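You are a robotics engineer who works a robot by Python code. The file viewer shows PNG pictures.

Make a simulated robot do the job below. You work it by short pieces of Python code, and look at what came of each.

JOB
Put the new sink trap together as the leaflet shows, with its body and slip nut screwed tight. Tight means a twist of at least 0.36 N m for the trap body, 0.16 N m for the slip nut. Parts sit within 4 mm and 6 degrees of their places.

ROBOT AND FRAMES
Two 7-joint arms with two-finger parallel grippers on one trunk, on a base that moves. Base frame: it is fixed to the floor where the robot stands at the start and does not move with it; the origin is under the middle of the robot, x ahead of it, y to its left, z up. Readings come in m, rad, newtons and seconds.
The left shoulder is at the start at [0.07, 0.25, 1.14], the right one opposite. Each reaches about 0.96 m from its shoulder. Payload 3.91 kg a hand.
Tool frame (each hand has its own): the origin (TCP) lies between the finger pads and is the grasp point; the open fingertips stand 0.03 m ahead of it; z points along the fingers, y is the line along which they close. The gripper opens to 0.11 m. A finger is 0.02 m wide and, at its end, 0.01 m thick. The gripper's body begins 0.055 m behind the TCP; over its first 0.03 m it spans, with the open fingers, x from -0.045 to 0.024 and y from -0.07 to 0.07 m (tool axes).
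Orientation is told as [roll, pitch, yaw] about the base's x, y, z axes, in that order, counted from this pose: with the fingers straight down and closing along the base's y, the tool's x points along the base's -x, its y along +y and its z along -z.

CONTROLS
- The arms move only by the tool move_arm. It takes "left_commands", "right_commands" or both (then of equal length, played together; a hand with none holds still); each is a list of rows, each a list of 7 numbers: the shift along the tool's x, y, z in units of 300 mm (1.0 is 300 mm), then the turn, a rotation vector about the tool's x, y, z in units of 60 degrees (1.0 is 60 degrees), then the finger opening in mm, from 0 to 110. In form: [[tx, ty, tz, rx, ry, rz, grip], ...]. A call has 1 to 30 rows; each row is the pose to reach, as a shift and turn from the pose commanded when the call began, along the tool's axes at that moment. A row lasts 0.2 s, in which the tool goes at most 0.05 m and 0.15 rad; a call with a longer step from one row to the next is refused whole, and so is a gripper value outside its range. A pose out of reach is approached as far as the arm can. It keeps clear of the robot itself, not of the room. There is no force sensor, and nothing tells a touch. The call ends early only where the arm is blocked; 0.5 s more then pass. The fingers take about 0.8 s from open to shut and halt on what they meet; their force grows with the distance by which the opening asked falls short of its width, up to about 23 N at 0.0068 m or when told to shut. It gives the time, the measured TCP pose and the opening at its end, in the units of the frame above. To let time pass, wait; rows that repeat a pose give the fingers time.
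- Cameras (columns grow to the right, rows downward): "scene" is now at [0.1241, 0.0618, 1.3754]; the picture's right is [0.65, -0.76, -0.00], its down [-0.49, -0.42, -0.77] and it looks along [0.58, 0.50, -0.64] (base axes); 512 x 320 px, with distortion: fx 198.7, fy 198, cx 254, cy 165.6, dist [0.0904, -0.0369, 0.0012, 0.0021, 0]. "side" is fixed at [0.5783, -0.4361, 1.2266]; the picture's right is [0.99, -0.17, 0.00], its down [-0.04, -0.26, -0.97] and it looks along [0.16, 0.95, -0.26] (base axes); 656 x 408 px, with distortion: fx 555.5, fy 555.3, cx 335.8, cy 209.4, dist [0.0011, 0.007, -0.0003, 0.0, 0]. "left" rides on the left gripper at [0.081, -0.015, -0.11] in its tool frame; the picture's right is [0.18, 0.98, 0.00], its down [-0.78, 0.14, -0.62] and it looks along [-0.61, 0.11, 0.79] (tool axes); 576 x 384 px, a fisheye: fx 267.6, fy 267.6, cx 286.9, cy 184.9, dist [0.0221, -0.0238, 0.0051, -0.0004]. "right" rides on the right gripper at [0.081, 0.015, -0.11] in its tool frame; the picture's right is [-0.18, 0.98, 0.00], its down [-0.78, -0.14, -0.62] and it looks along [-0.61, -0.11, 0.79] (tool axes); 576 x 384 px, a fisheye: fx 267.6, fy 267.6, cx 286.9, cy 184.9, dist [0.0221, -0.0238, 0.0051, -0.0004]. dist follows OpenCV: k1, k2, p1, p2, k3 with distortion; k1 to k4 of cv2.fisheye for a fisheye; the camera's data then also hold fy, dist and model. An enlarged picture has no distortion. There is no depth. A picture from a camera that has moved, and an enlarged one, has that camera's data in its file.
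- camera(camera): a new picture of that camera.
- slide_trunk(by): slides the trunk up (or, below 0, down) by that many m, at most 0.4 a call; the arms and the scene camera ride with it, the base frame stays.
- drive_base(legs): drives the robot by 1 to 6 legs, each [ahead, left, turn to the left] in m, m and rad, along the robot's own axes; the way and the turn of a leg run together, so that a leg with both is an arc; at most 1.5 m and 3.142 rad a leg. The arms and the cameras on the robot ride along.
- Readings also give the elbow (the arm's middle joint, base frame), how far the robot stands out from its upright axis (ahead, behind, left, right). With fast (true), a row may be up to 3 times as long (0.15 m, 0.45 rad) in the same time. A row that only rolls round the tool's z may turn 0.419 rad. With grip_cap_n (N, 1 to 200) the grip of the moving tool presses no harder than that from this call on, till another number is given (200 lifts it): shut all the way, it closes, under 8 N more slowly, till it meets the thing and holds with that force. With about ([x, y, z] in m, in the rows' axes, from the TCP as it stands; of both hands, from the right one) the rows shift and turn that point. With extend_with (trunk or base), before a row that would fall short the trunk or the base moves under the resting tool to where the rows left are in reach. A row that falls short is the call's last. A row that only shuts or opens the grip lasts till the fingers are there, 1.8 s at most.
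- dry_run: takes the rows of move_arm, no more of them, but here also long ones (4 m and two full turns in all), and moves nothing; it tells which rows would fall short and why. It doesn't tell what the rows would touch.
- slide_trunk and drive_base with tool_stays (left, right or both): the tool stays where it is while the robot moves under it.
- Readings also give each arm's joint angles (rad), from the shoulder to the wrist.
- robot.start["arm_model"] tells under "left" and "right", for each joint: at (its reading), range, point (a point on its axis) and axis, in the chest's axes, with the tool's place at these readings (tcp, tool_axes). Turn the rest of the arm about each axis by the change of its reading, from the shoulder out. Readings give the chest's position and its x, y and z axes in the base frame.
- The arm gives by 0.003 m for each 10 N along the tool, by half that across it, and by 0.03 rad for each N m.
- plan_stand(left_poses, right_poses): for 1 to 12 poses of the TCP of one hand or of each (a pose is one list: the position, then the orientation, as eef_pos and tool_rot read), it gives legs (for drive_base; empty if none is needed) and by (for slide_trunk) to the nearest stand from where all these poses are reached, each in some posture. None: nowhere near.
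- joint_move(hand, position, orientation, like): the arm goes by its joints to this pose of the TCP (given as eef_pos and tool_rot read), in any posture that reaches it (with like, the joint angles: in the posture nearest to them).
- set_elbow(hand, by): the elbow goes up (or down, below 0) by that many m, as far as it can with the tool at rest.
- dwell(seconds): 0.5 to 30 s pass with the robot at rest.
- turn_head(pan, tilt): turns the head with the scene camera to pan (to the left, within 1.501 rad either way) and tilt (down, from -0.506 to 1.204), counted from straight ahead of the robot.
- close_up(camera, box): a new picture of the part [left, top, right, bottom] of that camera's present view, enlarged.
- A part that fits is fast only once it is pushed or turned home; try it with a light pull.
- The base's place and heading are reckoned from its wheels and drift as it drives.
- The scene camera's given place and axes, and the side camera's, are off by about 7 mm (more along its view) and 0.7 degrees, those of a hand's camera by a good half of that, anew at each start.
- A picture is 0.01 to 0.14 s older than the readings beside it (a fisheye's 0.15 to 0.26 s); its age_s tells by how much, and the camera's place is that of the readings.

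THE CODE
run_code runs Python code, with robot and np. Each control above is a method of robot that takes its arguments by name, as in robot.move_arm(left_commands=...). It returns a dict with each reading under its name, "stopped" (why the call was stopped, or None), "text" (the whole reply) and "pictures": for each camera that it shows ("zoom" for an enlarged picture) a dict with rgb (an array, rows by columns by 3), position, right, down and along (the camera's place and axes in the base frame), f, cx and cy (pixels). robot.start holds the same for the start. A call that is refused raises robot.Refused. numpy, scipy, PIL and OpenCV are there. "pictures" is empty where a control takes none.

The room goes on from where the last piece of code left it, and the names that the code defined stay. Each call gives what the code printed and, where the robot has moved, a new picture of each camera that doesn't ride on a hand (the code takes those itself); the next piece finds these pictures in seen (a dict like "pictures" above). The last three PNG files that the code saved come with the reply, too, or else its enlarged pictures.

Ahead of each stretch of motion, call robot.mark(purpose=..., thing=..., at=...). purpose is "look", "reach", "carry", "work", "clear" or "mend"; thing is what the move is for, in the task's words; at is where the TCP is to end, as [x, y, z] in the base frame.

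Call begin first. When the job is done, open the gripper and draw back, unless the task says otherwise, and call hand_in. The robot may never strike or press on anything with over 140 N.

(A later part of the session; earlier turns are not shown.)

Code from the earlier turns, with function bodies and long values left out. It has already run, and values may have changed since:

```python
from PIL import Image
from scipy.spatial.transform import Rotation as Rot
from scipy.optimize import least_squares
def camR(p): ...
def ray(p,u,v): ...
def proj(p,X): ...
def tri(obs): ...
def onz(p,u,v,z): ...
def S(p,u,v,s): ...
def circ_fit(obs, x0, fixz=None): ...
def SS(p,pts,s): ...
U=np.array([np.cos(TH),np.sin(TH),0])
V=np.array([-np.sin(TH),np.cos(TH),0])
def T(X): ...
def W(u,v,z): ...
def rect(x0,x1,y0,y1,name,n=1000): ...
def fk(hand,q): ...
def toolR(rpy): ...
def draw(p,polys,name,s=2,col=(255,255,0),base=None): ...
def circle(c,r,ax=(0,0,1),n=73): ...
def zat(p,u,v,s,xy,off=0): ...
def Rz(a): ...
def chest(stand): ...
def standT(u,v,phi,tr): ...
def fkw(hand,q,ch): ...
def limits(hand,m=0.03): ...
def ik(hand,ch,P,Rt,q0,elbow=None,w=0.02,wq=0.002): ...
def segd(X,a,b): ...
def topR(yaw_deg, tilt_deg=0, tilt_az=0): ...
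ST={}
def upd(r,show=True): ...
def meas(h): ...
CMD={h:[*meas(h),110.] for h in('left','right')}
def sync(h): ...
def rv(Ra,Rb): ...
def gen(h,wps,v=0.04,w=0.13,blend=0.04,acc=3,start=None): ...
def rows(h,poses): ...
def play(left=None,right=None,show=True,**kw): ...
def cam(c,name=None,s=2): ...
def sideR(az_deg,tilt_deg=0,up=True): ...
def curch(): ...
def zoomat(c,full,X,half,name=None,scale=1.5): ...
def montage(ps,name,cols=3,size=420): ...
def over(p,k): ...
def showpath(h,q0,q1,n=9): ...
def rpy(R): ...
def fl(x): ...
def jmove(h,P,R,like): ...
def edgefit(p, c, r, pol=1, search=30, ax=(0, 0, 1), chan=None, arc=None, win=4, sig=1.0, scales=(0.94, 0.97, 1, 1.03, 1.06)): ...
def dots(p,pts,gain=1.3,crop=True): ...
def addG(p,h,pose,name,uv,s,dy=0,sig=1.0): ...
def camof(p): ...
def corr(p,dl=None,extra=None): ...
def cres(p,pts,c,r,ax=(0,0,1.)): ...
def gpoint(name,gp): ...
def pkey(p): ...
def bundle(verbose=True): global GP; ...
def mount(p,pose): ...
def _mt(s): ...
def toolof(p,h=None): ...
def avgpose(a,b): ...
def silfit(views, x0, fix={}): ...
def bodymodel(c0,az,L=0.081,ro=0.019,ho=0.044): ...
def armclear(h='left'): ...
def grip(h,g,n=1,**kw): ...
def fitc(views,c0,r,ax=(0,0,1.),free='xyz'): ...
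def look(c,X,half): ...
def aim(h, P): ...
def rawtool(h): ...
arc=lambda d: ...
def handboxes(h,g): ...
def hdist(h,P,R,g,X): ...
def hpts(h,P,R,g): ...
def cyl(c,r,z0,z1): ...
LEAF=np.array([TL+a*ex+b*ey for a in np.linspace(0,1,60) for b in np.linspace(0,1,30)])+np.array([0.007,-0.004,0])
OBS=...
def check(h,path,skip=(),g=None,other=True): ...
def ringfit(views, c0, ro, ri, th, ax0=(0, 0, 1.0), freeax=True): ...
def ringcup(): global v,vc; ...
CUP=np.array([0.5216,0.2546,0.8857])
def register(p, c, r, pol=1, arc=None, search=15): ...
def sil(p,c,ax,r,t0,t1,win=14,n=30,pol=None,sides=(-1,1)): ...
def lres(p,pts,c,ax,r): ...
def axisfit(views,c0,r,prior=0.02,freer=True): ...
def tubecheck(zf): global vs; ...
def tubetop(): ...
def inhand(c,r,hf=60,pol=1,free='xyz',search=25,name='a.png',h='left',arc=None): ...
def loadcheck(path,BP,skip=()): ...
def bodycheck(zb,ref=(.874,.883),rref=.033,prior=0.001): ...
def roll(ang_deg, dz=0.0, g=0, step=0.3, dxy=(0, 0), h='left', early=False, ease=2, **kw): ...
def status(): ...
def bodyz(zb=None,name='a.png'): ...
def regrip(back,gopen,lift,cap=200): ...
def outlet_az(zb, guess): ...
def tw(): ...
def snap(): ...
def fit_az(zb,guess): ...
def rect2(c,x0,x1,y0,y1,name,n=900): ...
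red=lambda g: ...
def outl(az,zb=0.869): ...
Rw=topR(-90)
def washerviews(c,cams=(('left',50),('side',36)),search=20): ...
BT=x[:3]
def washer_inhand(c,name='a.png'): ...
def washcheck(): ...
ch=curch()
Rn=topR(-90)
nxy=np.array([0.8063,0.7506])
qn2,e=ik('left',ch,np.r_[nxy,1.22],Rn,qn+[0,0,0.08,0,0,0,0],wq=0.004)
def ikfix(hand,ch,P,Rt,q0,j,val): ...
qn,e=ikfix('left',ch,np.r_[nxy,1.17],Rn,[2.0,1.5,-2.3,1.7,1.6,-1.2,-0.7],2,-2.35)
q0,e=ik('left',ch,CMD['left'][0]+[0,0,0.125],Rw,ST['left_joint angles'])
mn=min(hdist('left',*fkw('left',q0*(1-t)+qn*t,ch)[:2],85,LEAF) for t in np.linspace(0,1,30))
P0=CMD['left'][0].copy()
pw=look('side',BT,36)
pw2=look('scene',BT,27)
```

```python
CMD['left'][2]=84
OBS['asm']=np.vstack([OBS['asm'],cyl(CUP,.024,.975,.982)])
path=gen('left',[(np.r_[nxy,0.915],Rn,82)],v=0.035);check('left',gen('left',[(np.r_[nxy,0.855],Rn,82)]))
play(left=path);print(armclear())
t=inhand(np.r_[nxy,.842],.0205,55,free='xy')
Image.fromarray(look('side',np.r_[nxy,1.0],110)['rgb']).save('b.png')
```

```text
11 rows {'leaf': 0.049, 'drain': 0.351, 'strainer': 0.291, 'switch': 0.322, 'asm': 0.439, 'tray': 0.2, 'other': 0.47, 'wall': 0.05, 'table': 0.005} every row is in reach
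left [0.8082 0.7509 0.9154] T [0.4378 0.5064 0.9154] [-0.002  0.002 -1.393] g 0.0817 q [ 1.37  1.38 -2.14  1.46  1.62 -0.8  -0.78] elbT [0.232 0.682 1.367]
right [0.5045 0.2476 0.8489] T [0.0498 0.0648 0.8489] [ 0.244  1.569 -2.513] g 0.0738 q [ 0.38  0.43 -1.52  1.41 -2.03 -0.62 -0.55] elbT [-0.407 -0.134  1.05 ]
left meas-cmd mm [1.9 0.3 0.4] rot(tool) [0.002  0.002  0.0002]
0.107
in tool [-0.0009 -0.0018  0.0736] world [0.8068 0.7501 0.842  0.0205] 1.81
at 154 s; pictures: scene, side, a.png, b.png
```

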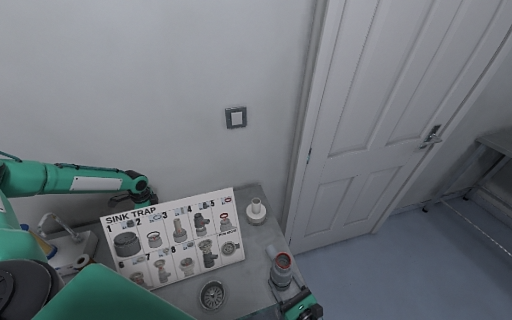

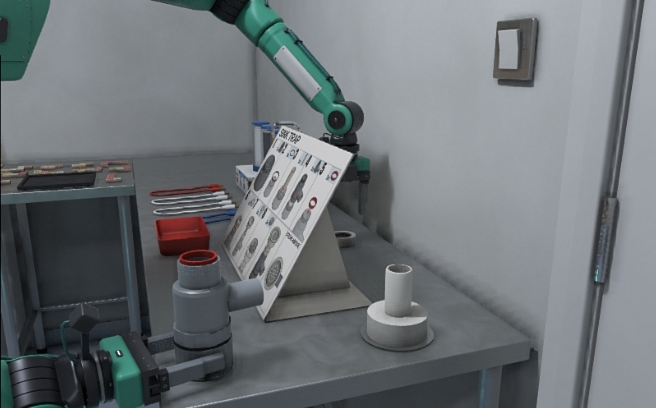

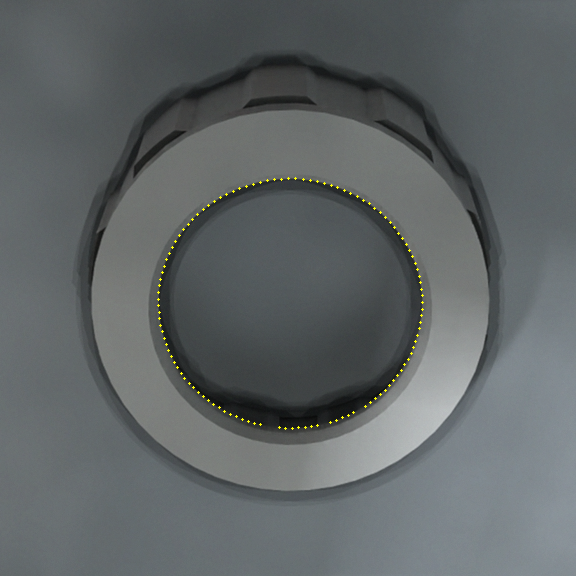

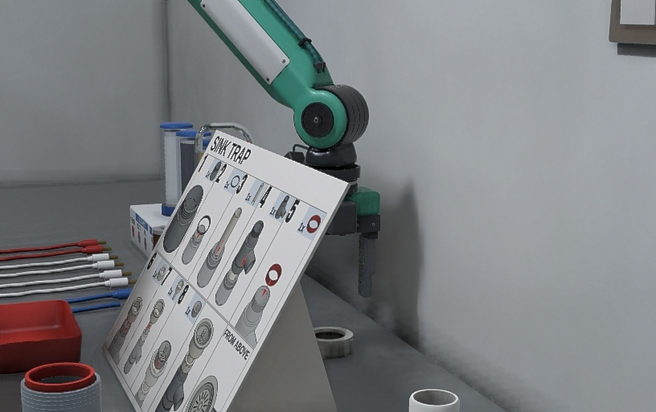

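```python
p=look('left',np.r_[nxy,.842],55);pts=edgefit(p,np.r_[nxy,.842],.0315,-1,20);x,e=fitc([(p,pts)],np.r_[nxy,.8425],.0315,free='xyr');print(x,e);RN=x[3]
Pg=np.r_[x[:2]-[0.0008,0],0.8555]
play(left=gen('left',[(Pg,Rn,76)],v=0.016));print(armclear())
t=inhand(np.r_[x[:2],.8425],RN,75,pol=-1)
```

```text
[0.8068 0.7499 0.8425 0.0305] 0.68
left [0.8072 0.7482 0.8549] T [0.4363 0.5039 0.8549] [ 0.004 -0.002 -1.393] g 0.077 q [ 1.22  1.27 -2.14  1.34  1.7  -0.66 -0.82] elbT [0.251 0.647 1.337]
right [0.5045 0.2474 0.8489] T [0.0497 0.0646 0.8489] [ 0.293  1.567 -2.46 ] g 0.0738 q [ 0.38  0.43 -1.52  1.41 -2.03 -0.62 -0.56] elbT [-0.407 -0.134  1.05 ]
left meas-cmd mm [ 1.2 -1.7 -0.6] rot(tool) [-0.004  -0.002   0.0002]
0.08
in tool [0.0005 0.     0.0152] world [0.8074 0.7499 0.8413 0.0305] 0.19
at 156 s; pictures: scene, side, a.png
```

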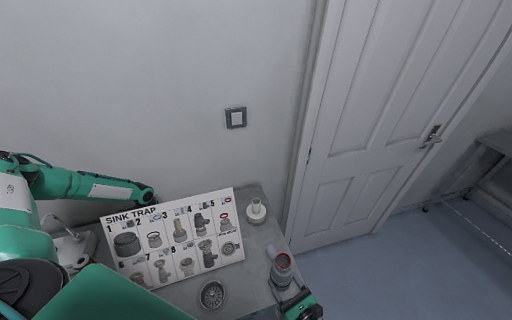

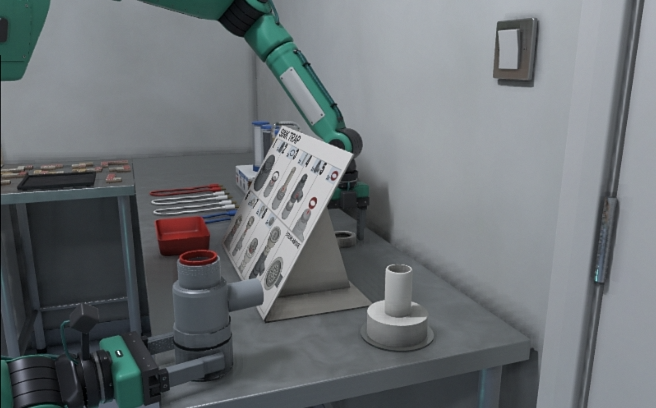

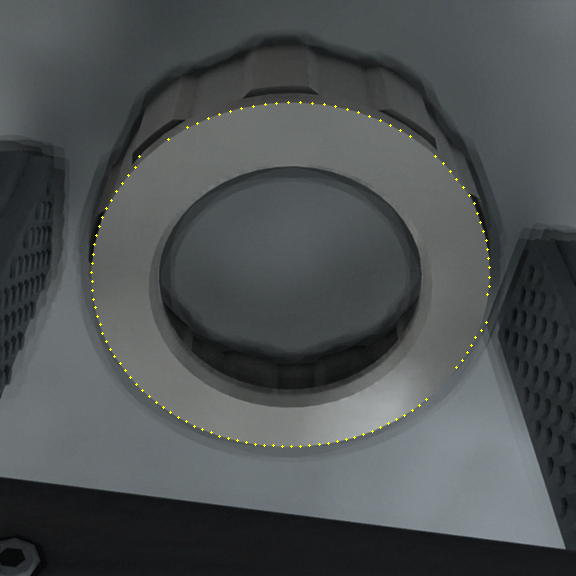

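```python
grip('left',0);print('width',ST['left_grip_width'])
P,R=meas('left');INN=inhand(P+R@t,RN,75,pol=-1,name='b.png')
P0=CMD['left'][0].copy();Rc=topR(20)
Pt=np.r_[BT[:2],0.9813+0.002]-Rc@(INN+[0,0,0.022])
path=gen('left',[(P0+[0,0,0.325],None,0),(W(.27,.32,1.185),topR(-55),0),(Pt+[0,0,0.07]+0.02*U+0.025*V,topR(8),0),(Pt+[0,0,0.02],Rc,0),(Pt,Rc,0)],blend=0.04,v=0.038,acc=4)
path+=[path[-1]]
check('left',path)
loadcheck(path,np.vstack([circle([0,0,z],.032) for z in(.015,.037)]))
```

```text
width 0.0613
in tool [0.0008 0.0001 0.0148] world [0.8077 0.7493 0.8409 0.0305] 0.2
31 rows {'leaf': 0.048, 'drain': 0.254, 'strainer': 0.2, 'switch': 0.264, 'asm': 0.01, 'tray': 0.201, 'other': 0.107, 'wall': 0.051, 'table': 0.01} every row is in reach
leaf 0.06 drain 0.24 strainer 0.208 switch 0.283 asm 0.007 tray 0.235 wall 0.089
at 157 s; pictures: scene, side, b.png
```

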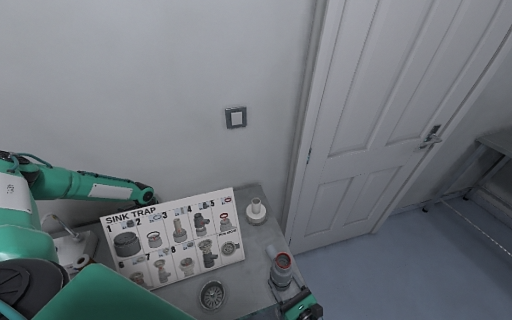

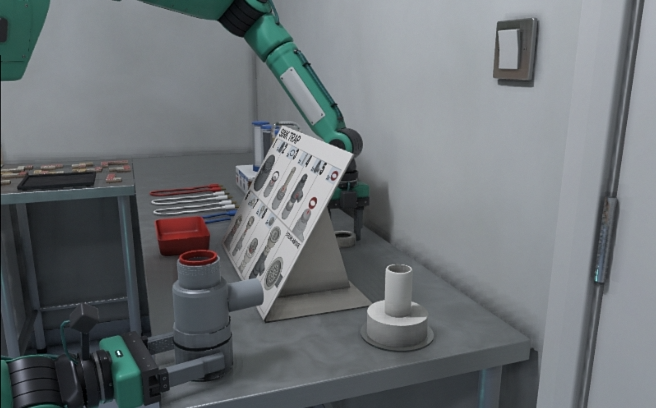

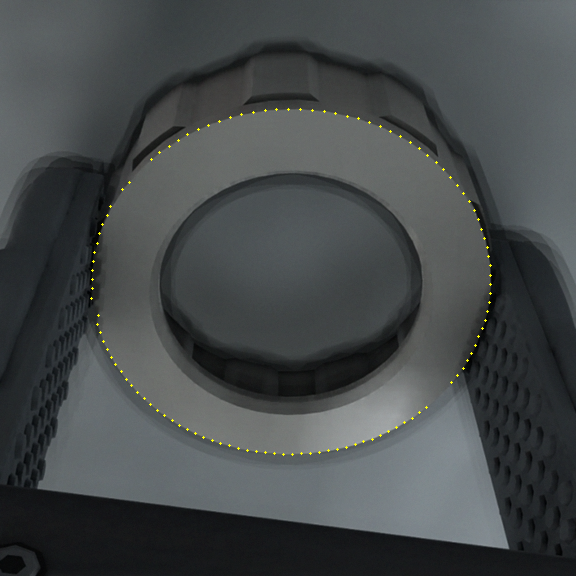

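```python
robot.mark(purpose='carry',thing='slip nut',at=fl(Pt-[0,0,0.013]))
play(left=path[:30])
VV={c:look(c,BT+[0,0,.008],hf) for c,hf in(('left',75),('side',36),('scene',27))}
montage([np.clip(p['rgb']*1.3,0,255).astype('uint8') for p in VV.values()],'a.png',2,640)
```

```text
left [0.5213 0.2555 1.0214] T [0.0677 0.0696 1.0214] [0.001 0.    0.528] g 0.0613 q [ 1.33  0.51 -1.83  2.02  1.21 -1.34  2.65] elbT [0.292 0.35  1.306]
right [0.5044 0.2464 0.8475] T [0.0495 0.0636 0.8475] [ 0.291  1.567 -2.463] g 0.0738 q [ 0.38  0.42 -1.52  1.41 -2.03 -0.62 -0.55] elbT [-0.407 -0.135  1.054]
left meas-cmd mm [-0.8 -0.1  1.3] rot(tool) [-0.001   0.     -0.0009]
at 164 s; pictures: scene, side, a.png
```

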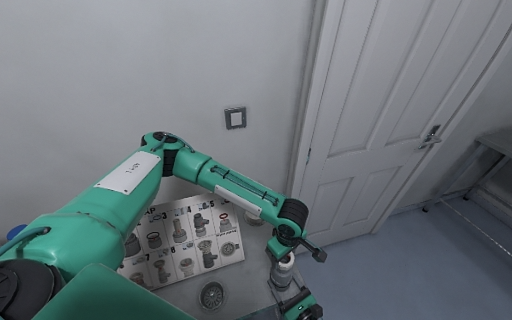

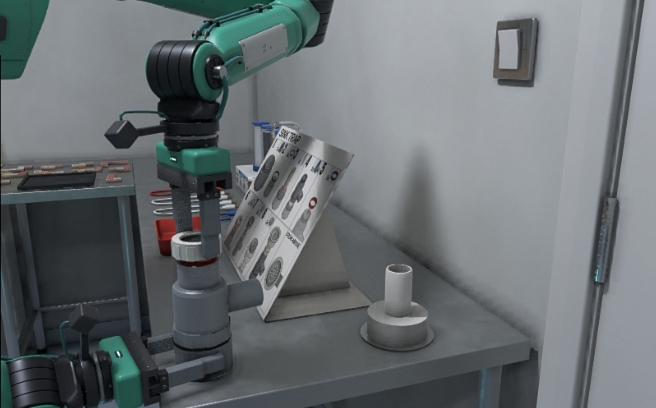

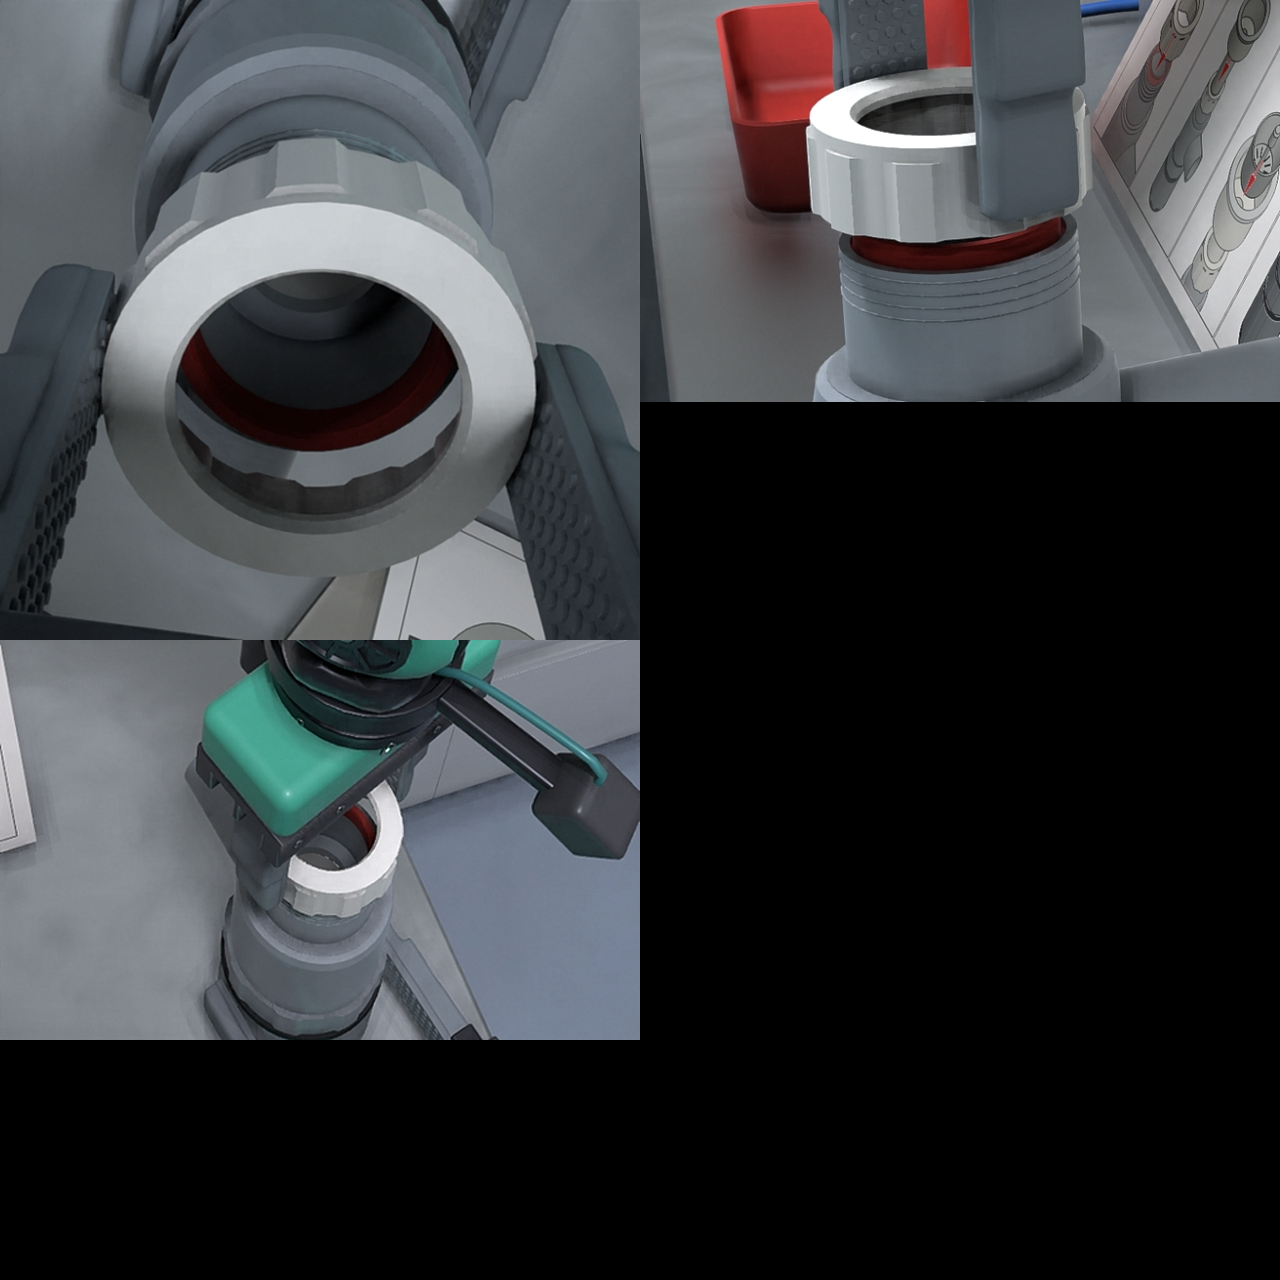

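```python
def nutcheck():
    pl_=look('left',BT+[0,0,.012],75);ps=look('side',BT+[0,0,.008],36)
    P,R=rawtool('left');c=P+R@INN
    nl=edgefit(pl_,c,RN,-1,10,win=3,scales=(.99,1,1.01));n,e=fitc([(pl_,nl)],c,RN);print('nut in hand',R.T@(n[:3]-P),e)
    wt=np.r_[BT[:2],0.9813];wl=edgefit(pl_,wt,.0233,-1,14,chan=red,win=3,scales=(1,),arc=lambda d:d@R[:,0]<-0.008)
    # side: nut top rim and neck silhouettes
    ns=edgefit(ps,c,RN,-1,10,win=2.5,scales=(1,),arc=lambda d:(d[:,0]<-0.002));nz,e2=fitc([(ps,ns)],np.r_[BT[:2],c[2]],RN,free='xz')
    sk=sil(ps,np.r_[BT[:2],0],(0,0,1),.0265,.950,.962,win=10,n=14);k=axisfit([(ps,sk)],np.r_[BT[:2],.956],.0265,prior=1e-4,freer=False)
    uvn=proj(ps,np.r_[BT[:2],.956])[0];d=np.cross([0,0,1.],BT-ps['position']);d/=np.linalg.norm(d)
    print('side: nut',nz,e2,'lateral offset mm',round(float((np.r_[nz[:2],0]-np.r_[k[0],0])@-d*1000),2),'dir',-d)
    w,e3=fitc([(pl_,wl)],np.r_[BT[:2],n[2]-(nz[2]-0.9813)],.0233,free='xy');print('left: offset mm',((n-w)[:2]*1000).round(2),e3,len(wl))
    montage([dots(pl_,np.r_[nl,wl],1.2,False),dots(ps,np.r_[ns,sk],1.2,False)],'a.png',2,656)
nutcheck()
```

```text
nut in hand [0.0006 0.0001 0.0148] 0.24
side: nut [0.5203 0.2552 1.0069 0.0305] 0.21 lateral offset mm -0.76 dir [ 0.9972  0.0746 -0.    ]
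left: offset mm [0.04 0.04] 0.19 46
at 164 s; pictures: a.png
```

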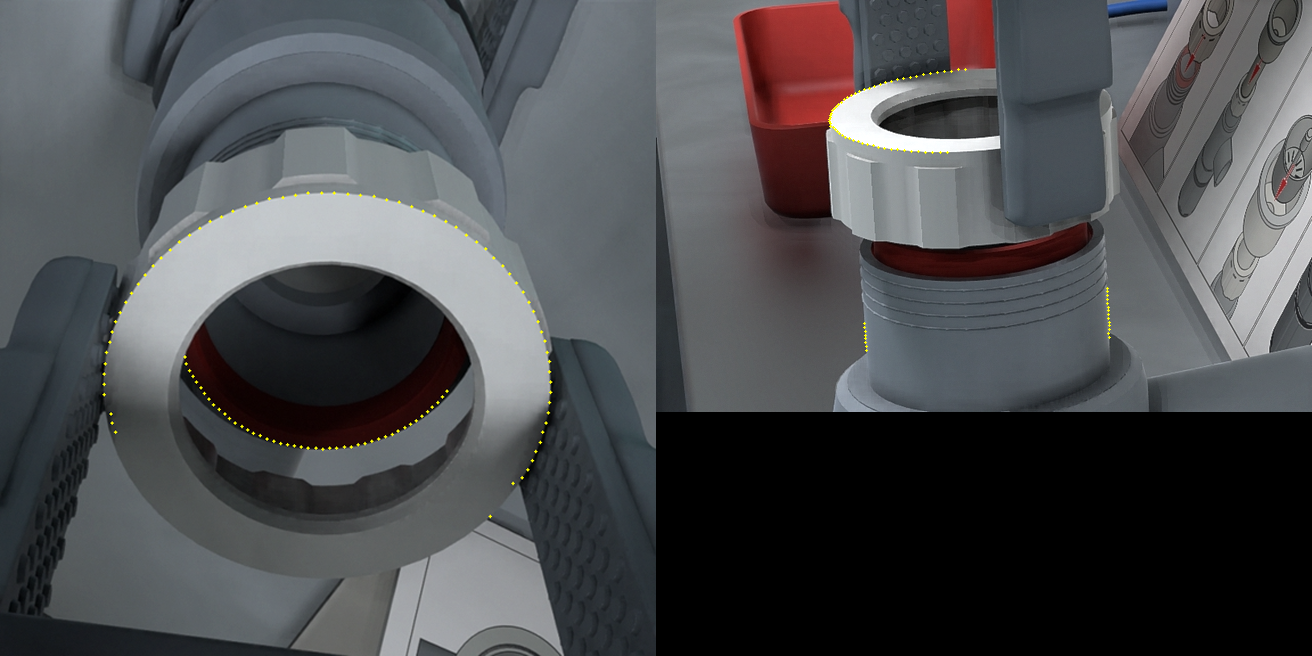

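```python
P0=CMD['left'][0].copy()
play(left=gen('left',[(P0+[0.0002,0,-0.006],None,0),(P0+[0.0002,0,-0.0135],None,0)],v=0.003,acc=1,blend=0.001))
def nutz(name='a.png'):
    ps=look('side',BT+[0,0,.0],36);P,R=meas('left');c=np.r_[BT[:2],P[2]-INN[2]]
    fy=R[:,1]
    ns=edgefit(ps,c,RN,-1,10,win=2.5,scales=(1,));nz,e2=fitc([(ps,ns)],c,RN,free='xz');print('nut top',nz,e2,len(ns))
    pl_=look('left',BT+[0,0,.012],75)
    montage([dots(ps,ns,1.2,False),dots(pl_,ns[:0],1.2,False)],name,2,656);return nz[2]
nutz()
```

```text
left [0.5216 0.2543 1.0088] T [0.0678 0.0684 1.0088] [-0.002  0.001  0.527] g 0.0613 q [ 1.31  0.5  -1.84  2.01  1.18 -1.32  2.65] elbT [0.288 0.351 1.297]
right [0.5043 0.2469 0.8476] T [0.0494 0.0642 0.8476] [ 0.851  1.566 -1.899] g 0.0738 q [ 0.38  0.42 -1.52  1.4  -2.03 -0.62 -0.56] elbT [-0.408 -0.133  1.052]
left meas-cmd mm [-0.7 -1.3  2.2] rot(tool) [0.002  0.001  0.0001]
nut top [0.5211 0.2552 0.9939 0.0305] 0.3 74
at 165 s; pictures: scene, side, a.png
```

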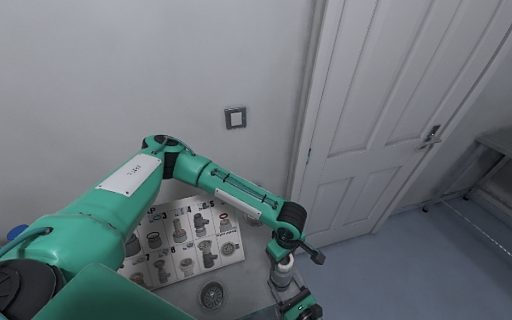

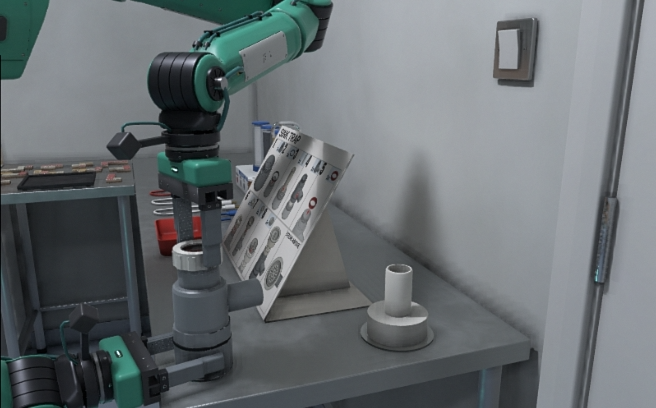

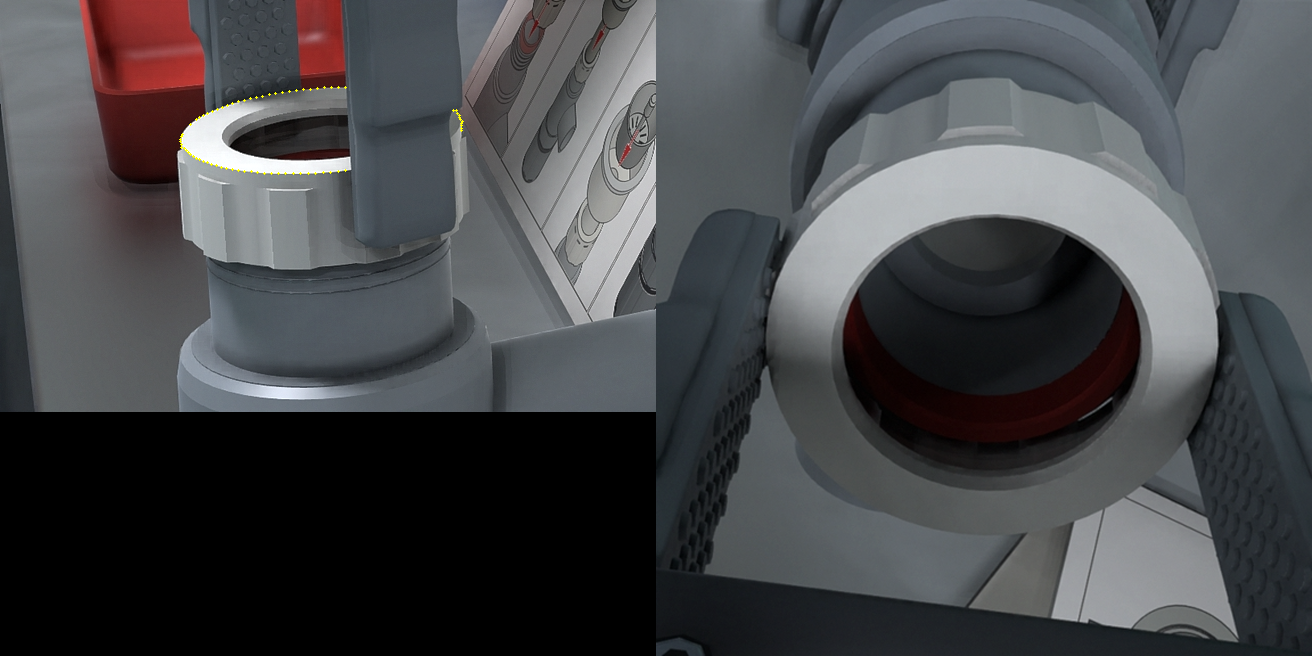

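```python
robot.mark(purpose='work',thing='slip nut',at=fl(np.r_[BT[:2],1.0]))
P0=CMD['left'][0].copy()
play(left=gen('left',[(P0+[0,0,-0.0025],None,0)],v=0.002,acc=1),show=False);status();z0=nutz('b.png')
ecc=CMD['left'][1]@np.r_[INN[:2],0]
def eccshift(a):
    R=CMD['left'][1];e=np.r_[INN[:2],0];return (R@e-R@Rz(np.radians(a))@e)[:2]
roll(160,0.0010,step=0.28,dxy=eccshift(160));NT=160
z1=nutz()
```

```text
left [0.5214 0.2538 1.0086] d [-0.9 -1.8  4.5] rot [ 0.     -0.001   0.0011] g 0.0613 j7 2.644 | right [0.5042 0.2468 0.8474] d [-0.6 -0.3 -1.6] rot [ 0.0011 -0.0021 -0.0018] g 0.0738 j7 -0.55 | 
nut top [0.5209 0.2552 0.9937 0.0305] 0.35 72
left [0.5199 0.2531 1.0062] d [-1.1 -1.5  3.1] rot [-0.001  -0.003  -0.0004] g 0.0612 j7 -0.044 | right [0.5038 0.2455 0.8478] d [-1.  -1.6 -1.2] rot [-0.0009 -0.0037 -0.003 ] g 0.0738 j7 -0.552 | 
nut top [0.5205 0.2552 0.992  0.0305] 0.15 70
at 169 s; pictures: scene, side, b.png, a.png
```

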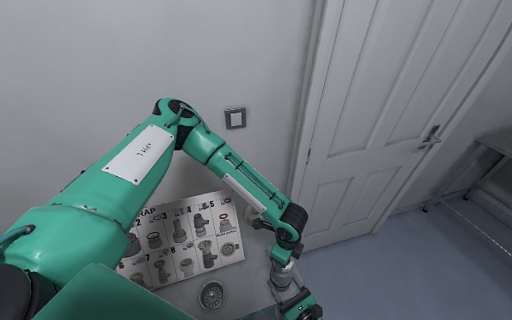

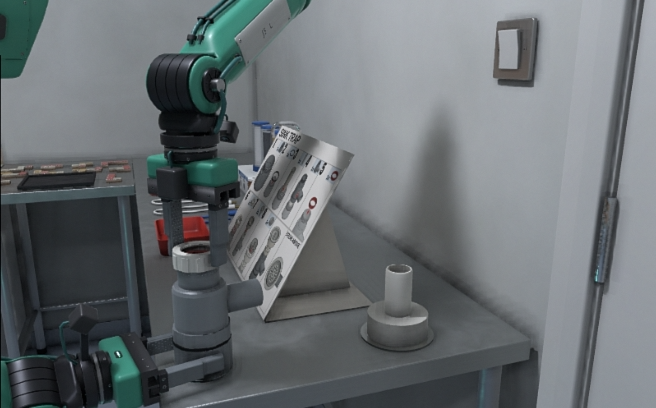

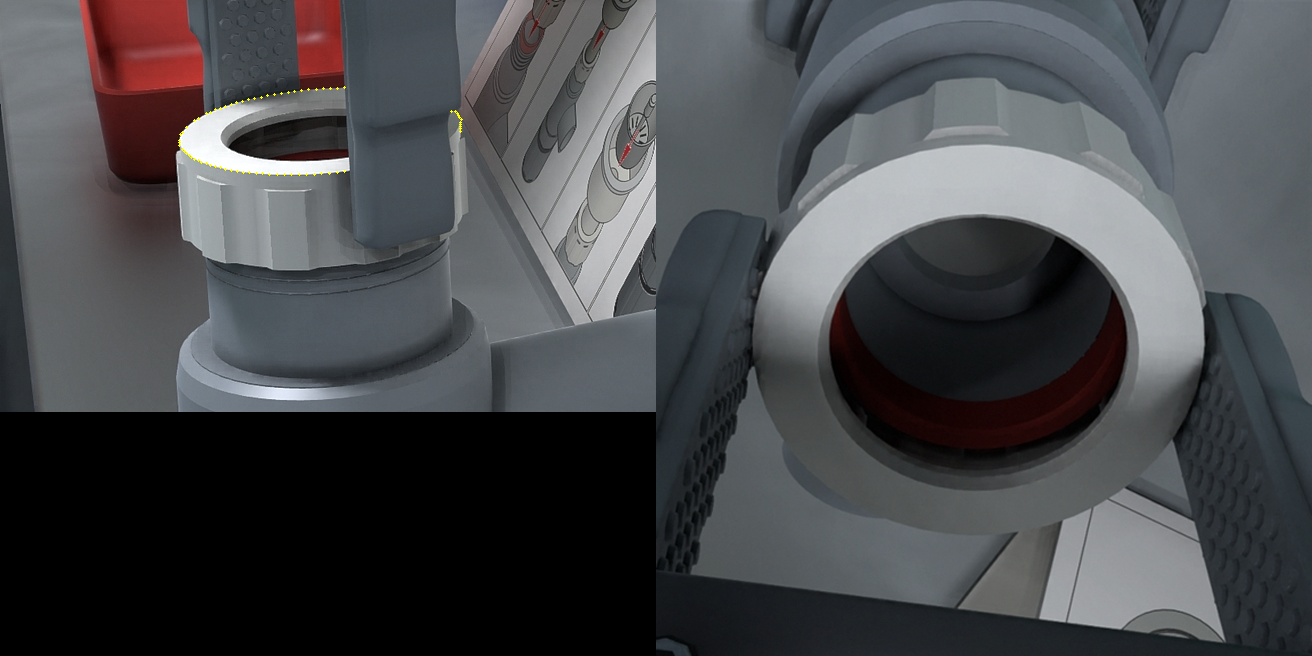

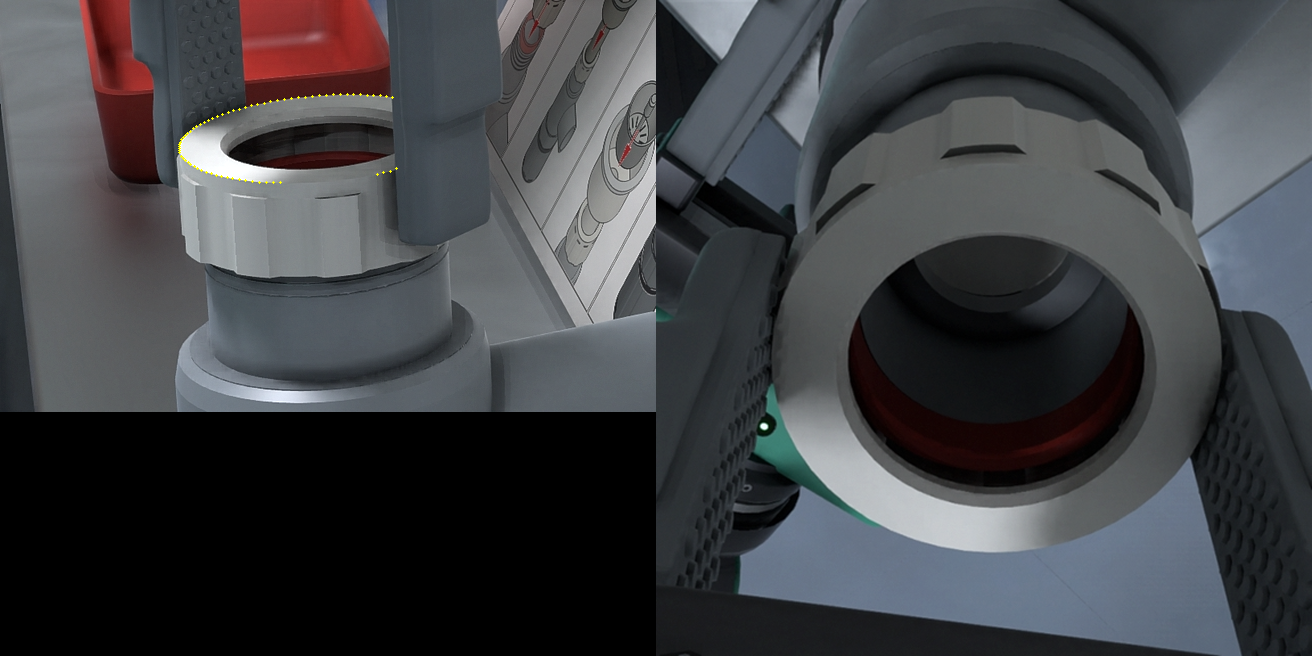

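```python
roll(164,0.0003,step=0.33,dxy=eccshift(164));NT+=164
z2=nutz('b.png')
def regripN(back,lift,cap,ctr=None):
    P,R,_=CMD['left']
    grip('left',76)
    d=(np.array(ctr)-P[:2]) if ctr is not None else (0,0)
    roll(-back,-lift,g=76,step=0.4,ease=1.5,dxy=d)
    grip('left',0,grip_cap_n=cap);status()
CTR=np.array([0.5215,0.2547])
regripN(324,0.0015,14,CTR)
roll(324,0.0026,step=0.33);NT+=324
z3=nutz()
```

```text
left [0.5211 0.2537 1.0062] d [-0.9 -2.3  3.4] rot [ 0.001  -0.001   0.0024] g 0.0612 j7 -2.883 | right [0.5037 0.2459 0.8477] d [-1.1 -1.2 -1.3] rot [-0.0019 -0.0038  0.0005] g 0.0738 j7 -0.545 | 
nut top [0.5208 0.2552 0.9908 0.0305] 0.17 96
left [0.522  0.2549 1.0039] d [ 0.5  0.2 -0.4] rot [-0.002   0.001  -0.0049] g 0.0761 j7 2.56 | right [0.5055 0.2459 0.85  ] d [ 0.7 -1.2  1. ] rot [ 0.0001 -0.0027 -0.0007] g 0.0738 j7 -0.55 | 
left [0.5222 0.2545 1.0043] d [ 0.7 -0.2  0. ] rot [-0.004  -0.001  -0.0039] g 0.0623 j7 2.557 | right [0.5054 0.2459 0.85  ] d [ 0.6 -1.2  1. ] rot [0.0011 0.0002 0.0001] g 0.0738 j7 -0.552 | 
left [0.522  0.2538 1.0018] d [ 0.5 -0.9  0.1] rot [-0.003  -0.002  -0.0026] g 0.0622 j7 -2.878 | right [0.5033 0.2461 0.8495] d [-1.5 -1.   0.5] rot [-0.0021  0.0002  0.0008] g 0.0738 j7 -0.545 | 
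nut top [0.5203 0.2552 0.9885 0.0305] 0.28 99
at 182 s; pictures: scene, side, b.png, a.png
```

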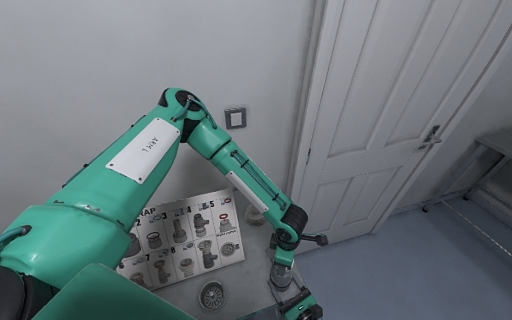

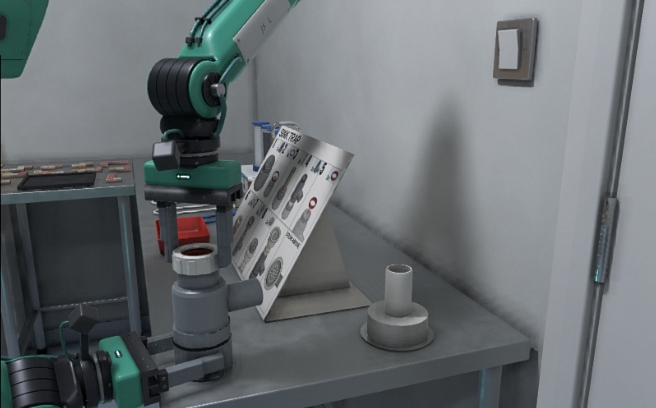

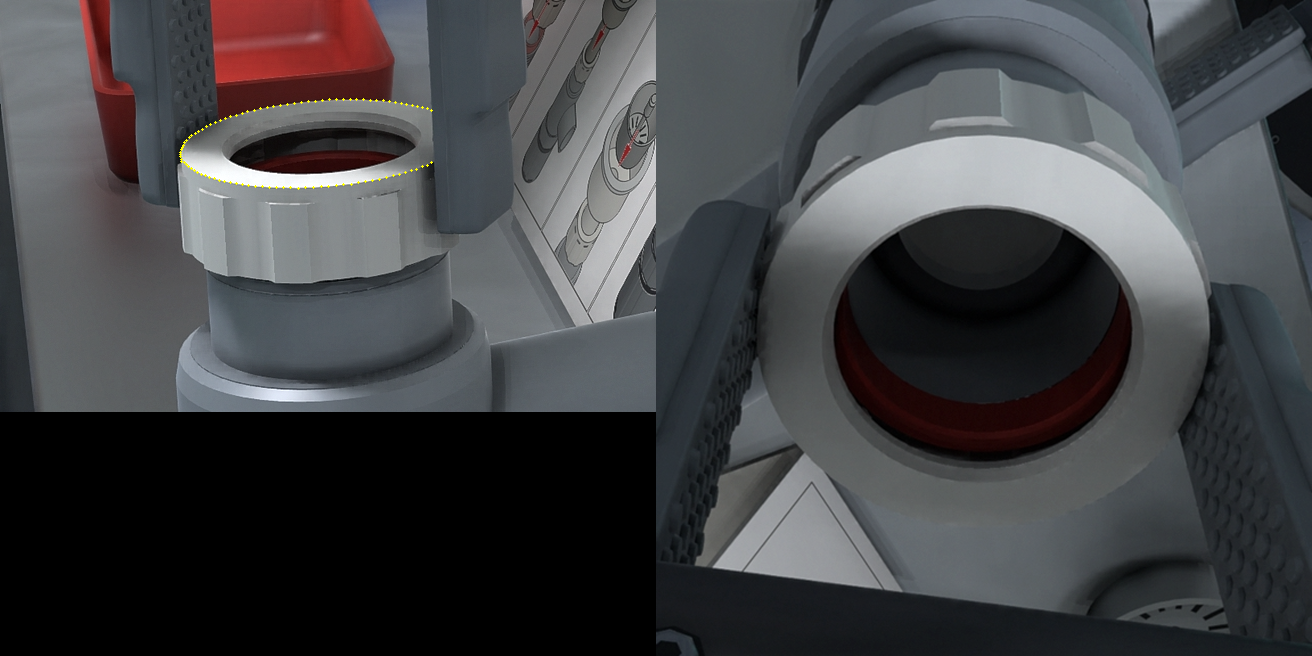

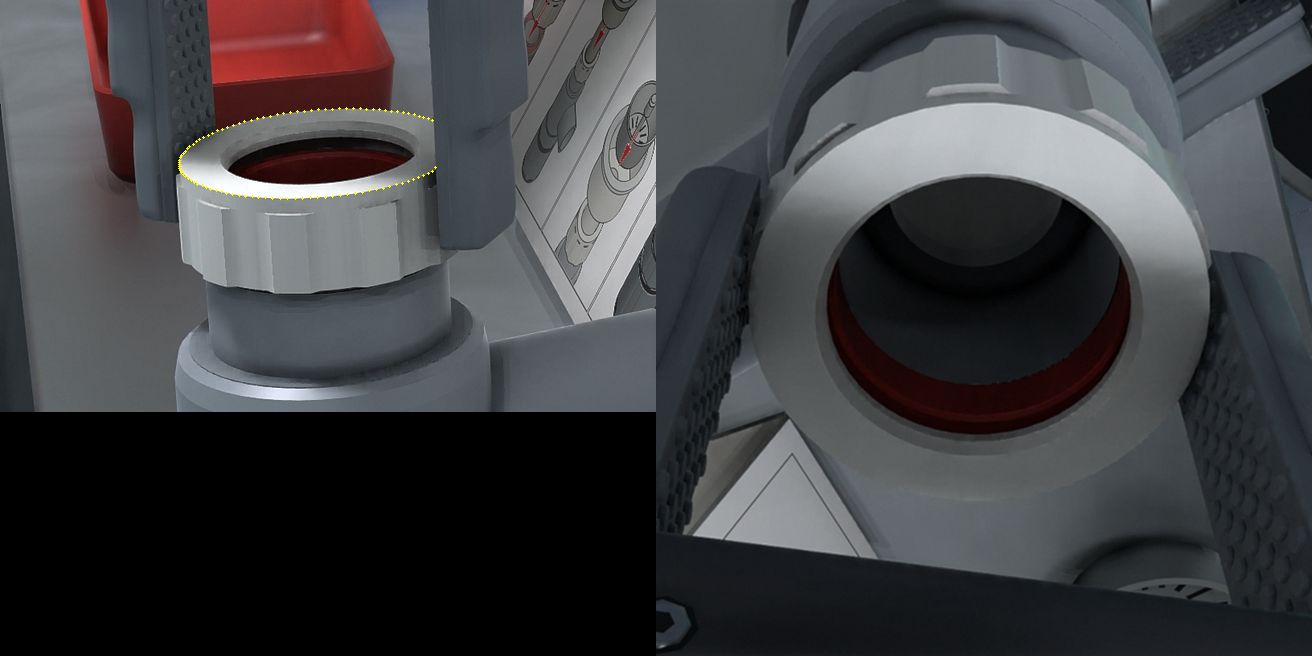

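```python
regripN(324,0.0,14,CTR)
roll(324,0.0025,step=0.3);NT+=324
z4=nutz()
```

```text
left [0.5209 0.2546 1.002 ] d [-0.6 -0.1  0.3] rot [-0.001   0.     -0.0049] g 0.0762 j7 2.559 | right [0.5035 0.2464 0.8496] d [-1.3 -0.7  0.6] rot [ 0.0021 -0.0036 -0.0011] g 0.0738 j7 -0.552 | 
left [0.5212 0.2552 1.0011] d [-0.3  0.5 -0.6] rot [-0.003   0.005   0.0001] g 0.0616 j7 2.55 | right [0.5037 0.2466 0.8498] d [-1.1 -0.5  0.8] rot [ 0.0011 -0.0059 -0.0033] g 0.0738 j7 -0.553 | 
left [0.5208 0.2543 0.9985] d [-0.7 -0.4 -0.7] rot [-0.003   0.003  -0.0006] g 0.0617 j7 -2.875 | right [0.5038 0.2465 0.8498] d [-1.  -0.6  0.8] rot [ 0.0011 -0.005  -0.0046] g 0.0738 j7 -0.56 | 
nut top [0.5211 0.2552 0.9859 0.0305] 0.43 97
at 192 s; pictures: scene, side, a.png
```

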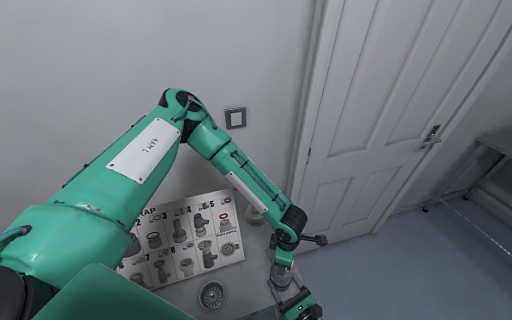

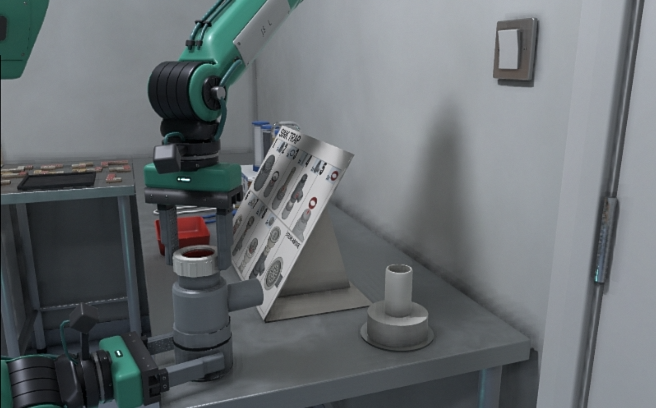

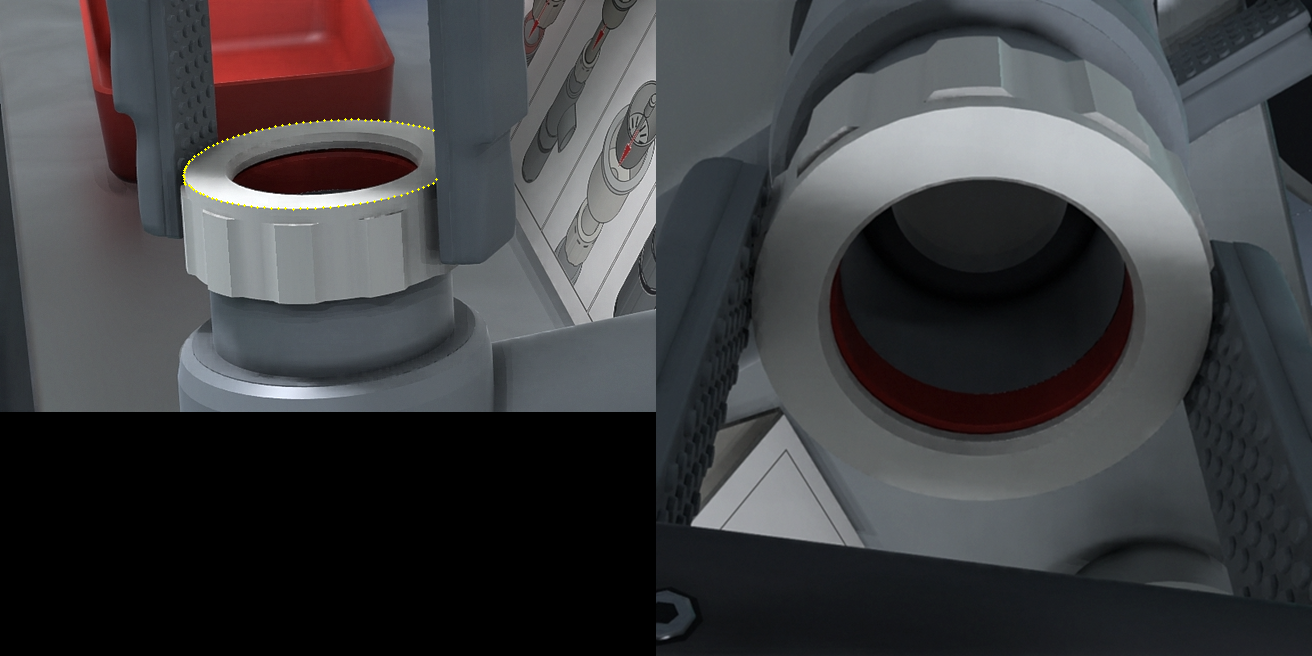

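```python
regripN(216,0.0,18,CTR)
roll(85,0.0007,step=0.25,ease=1.5);NT+=85
for i in range(8):
    a,b=tw()
    if (a+b)/2<-0.010: break
    roll(12,0.00008,step=0.11,ease=1);NT+=12
print('turned',NT);nutz();fit_az(0.869,np.radians(21))
```

```text
left [0.5222 0.2555 1.0011] d [0.7 0.8 1.9] rot [ 0.004   0.002  -0.0009] g 0.0764 j7 0.761 | right [0.5035 0.2465 0.8496] d [-1.3 -0.6  0.6] rot [ 0.0001 -0.0046 -0.0012] g 0.0738 j7 -0.555 | 
left [0.5228 0.2549 0.9997] d [1.3 0.2 0.5] rot [ 0.003   0.002  -0.0009] g 0.0622 j7 0.763 | right [0.5037 0.2463 0.8498] d [-1.1 -0.8  0.8] rot [ 0.0009 -0.0026  0.0011] g 0.0738 j7 -0.553 | 
left [0.522  0.2536 0.9981] d [ 0.5 -1.1 -0.4] rot [-0.004   0.001  -0.0034] g 0.0622 j7 -0.654 | right [0.5032 0.2462 0.8495] d [-1.6 -0.9  0.5] rot [-0.0019  0.0006 -0.0017] g 0.0738 j7 -0.553 | 
left [0.5216 0.2538 0.9982] d [ 0.1 -0.9 -0.2] rot [-0.004   0.002  -0.0028] g 0.0622 j7 -0.855 | right [0.5031 0.2464 0.8496] d [-1.7 -0.7  0.6] rot [-0.0079  0.0024 -0.0041] g 0.0738 j7 -0.559 | 
left [0.5223 0.2535 0.998 ] d [ 0.8 -1.2 -0.3] rot [-0.004   0.001  -0.0131] g 0.0622 j7 -1.052 | right [0.5034 0.2462 0.8496] d [-1.4 -0.9  0.6] rot [-0.0069 -0.0007 -0.0037] g 0.0738 j7 -0.557 | 
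left [0.5219 0.2536 0.9978] d [ 0.4 -1.1 -0.4] rot [-0.004   0.002  -0.0135] g 0.0613 j7 -1.25 | right [0.5036 0.2462 0.8497] d [-1.2 -0.9  0.7] rot [-0.0089 -0.0003 -0.0058] g 0.0738 j7 -0.562 | 
turned 1093
nut top [0.5213 0.2552 0.9846 0.0305] 0.14 47
outlet az [(np.float64(21.5), np.float64(0.051)), (np.float64(19.75), np.float64(0.043))]
at 201 s; pictures: scene, side, a.png
```

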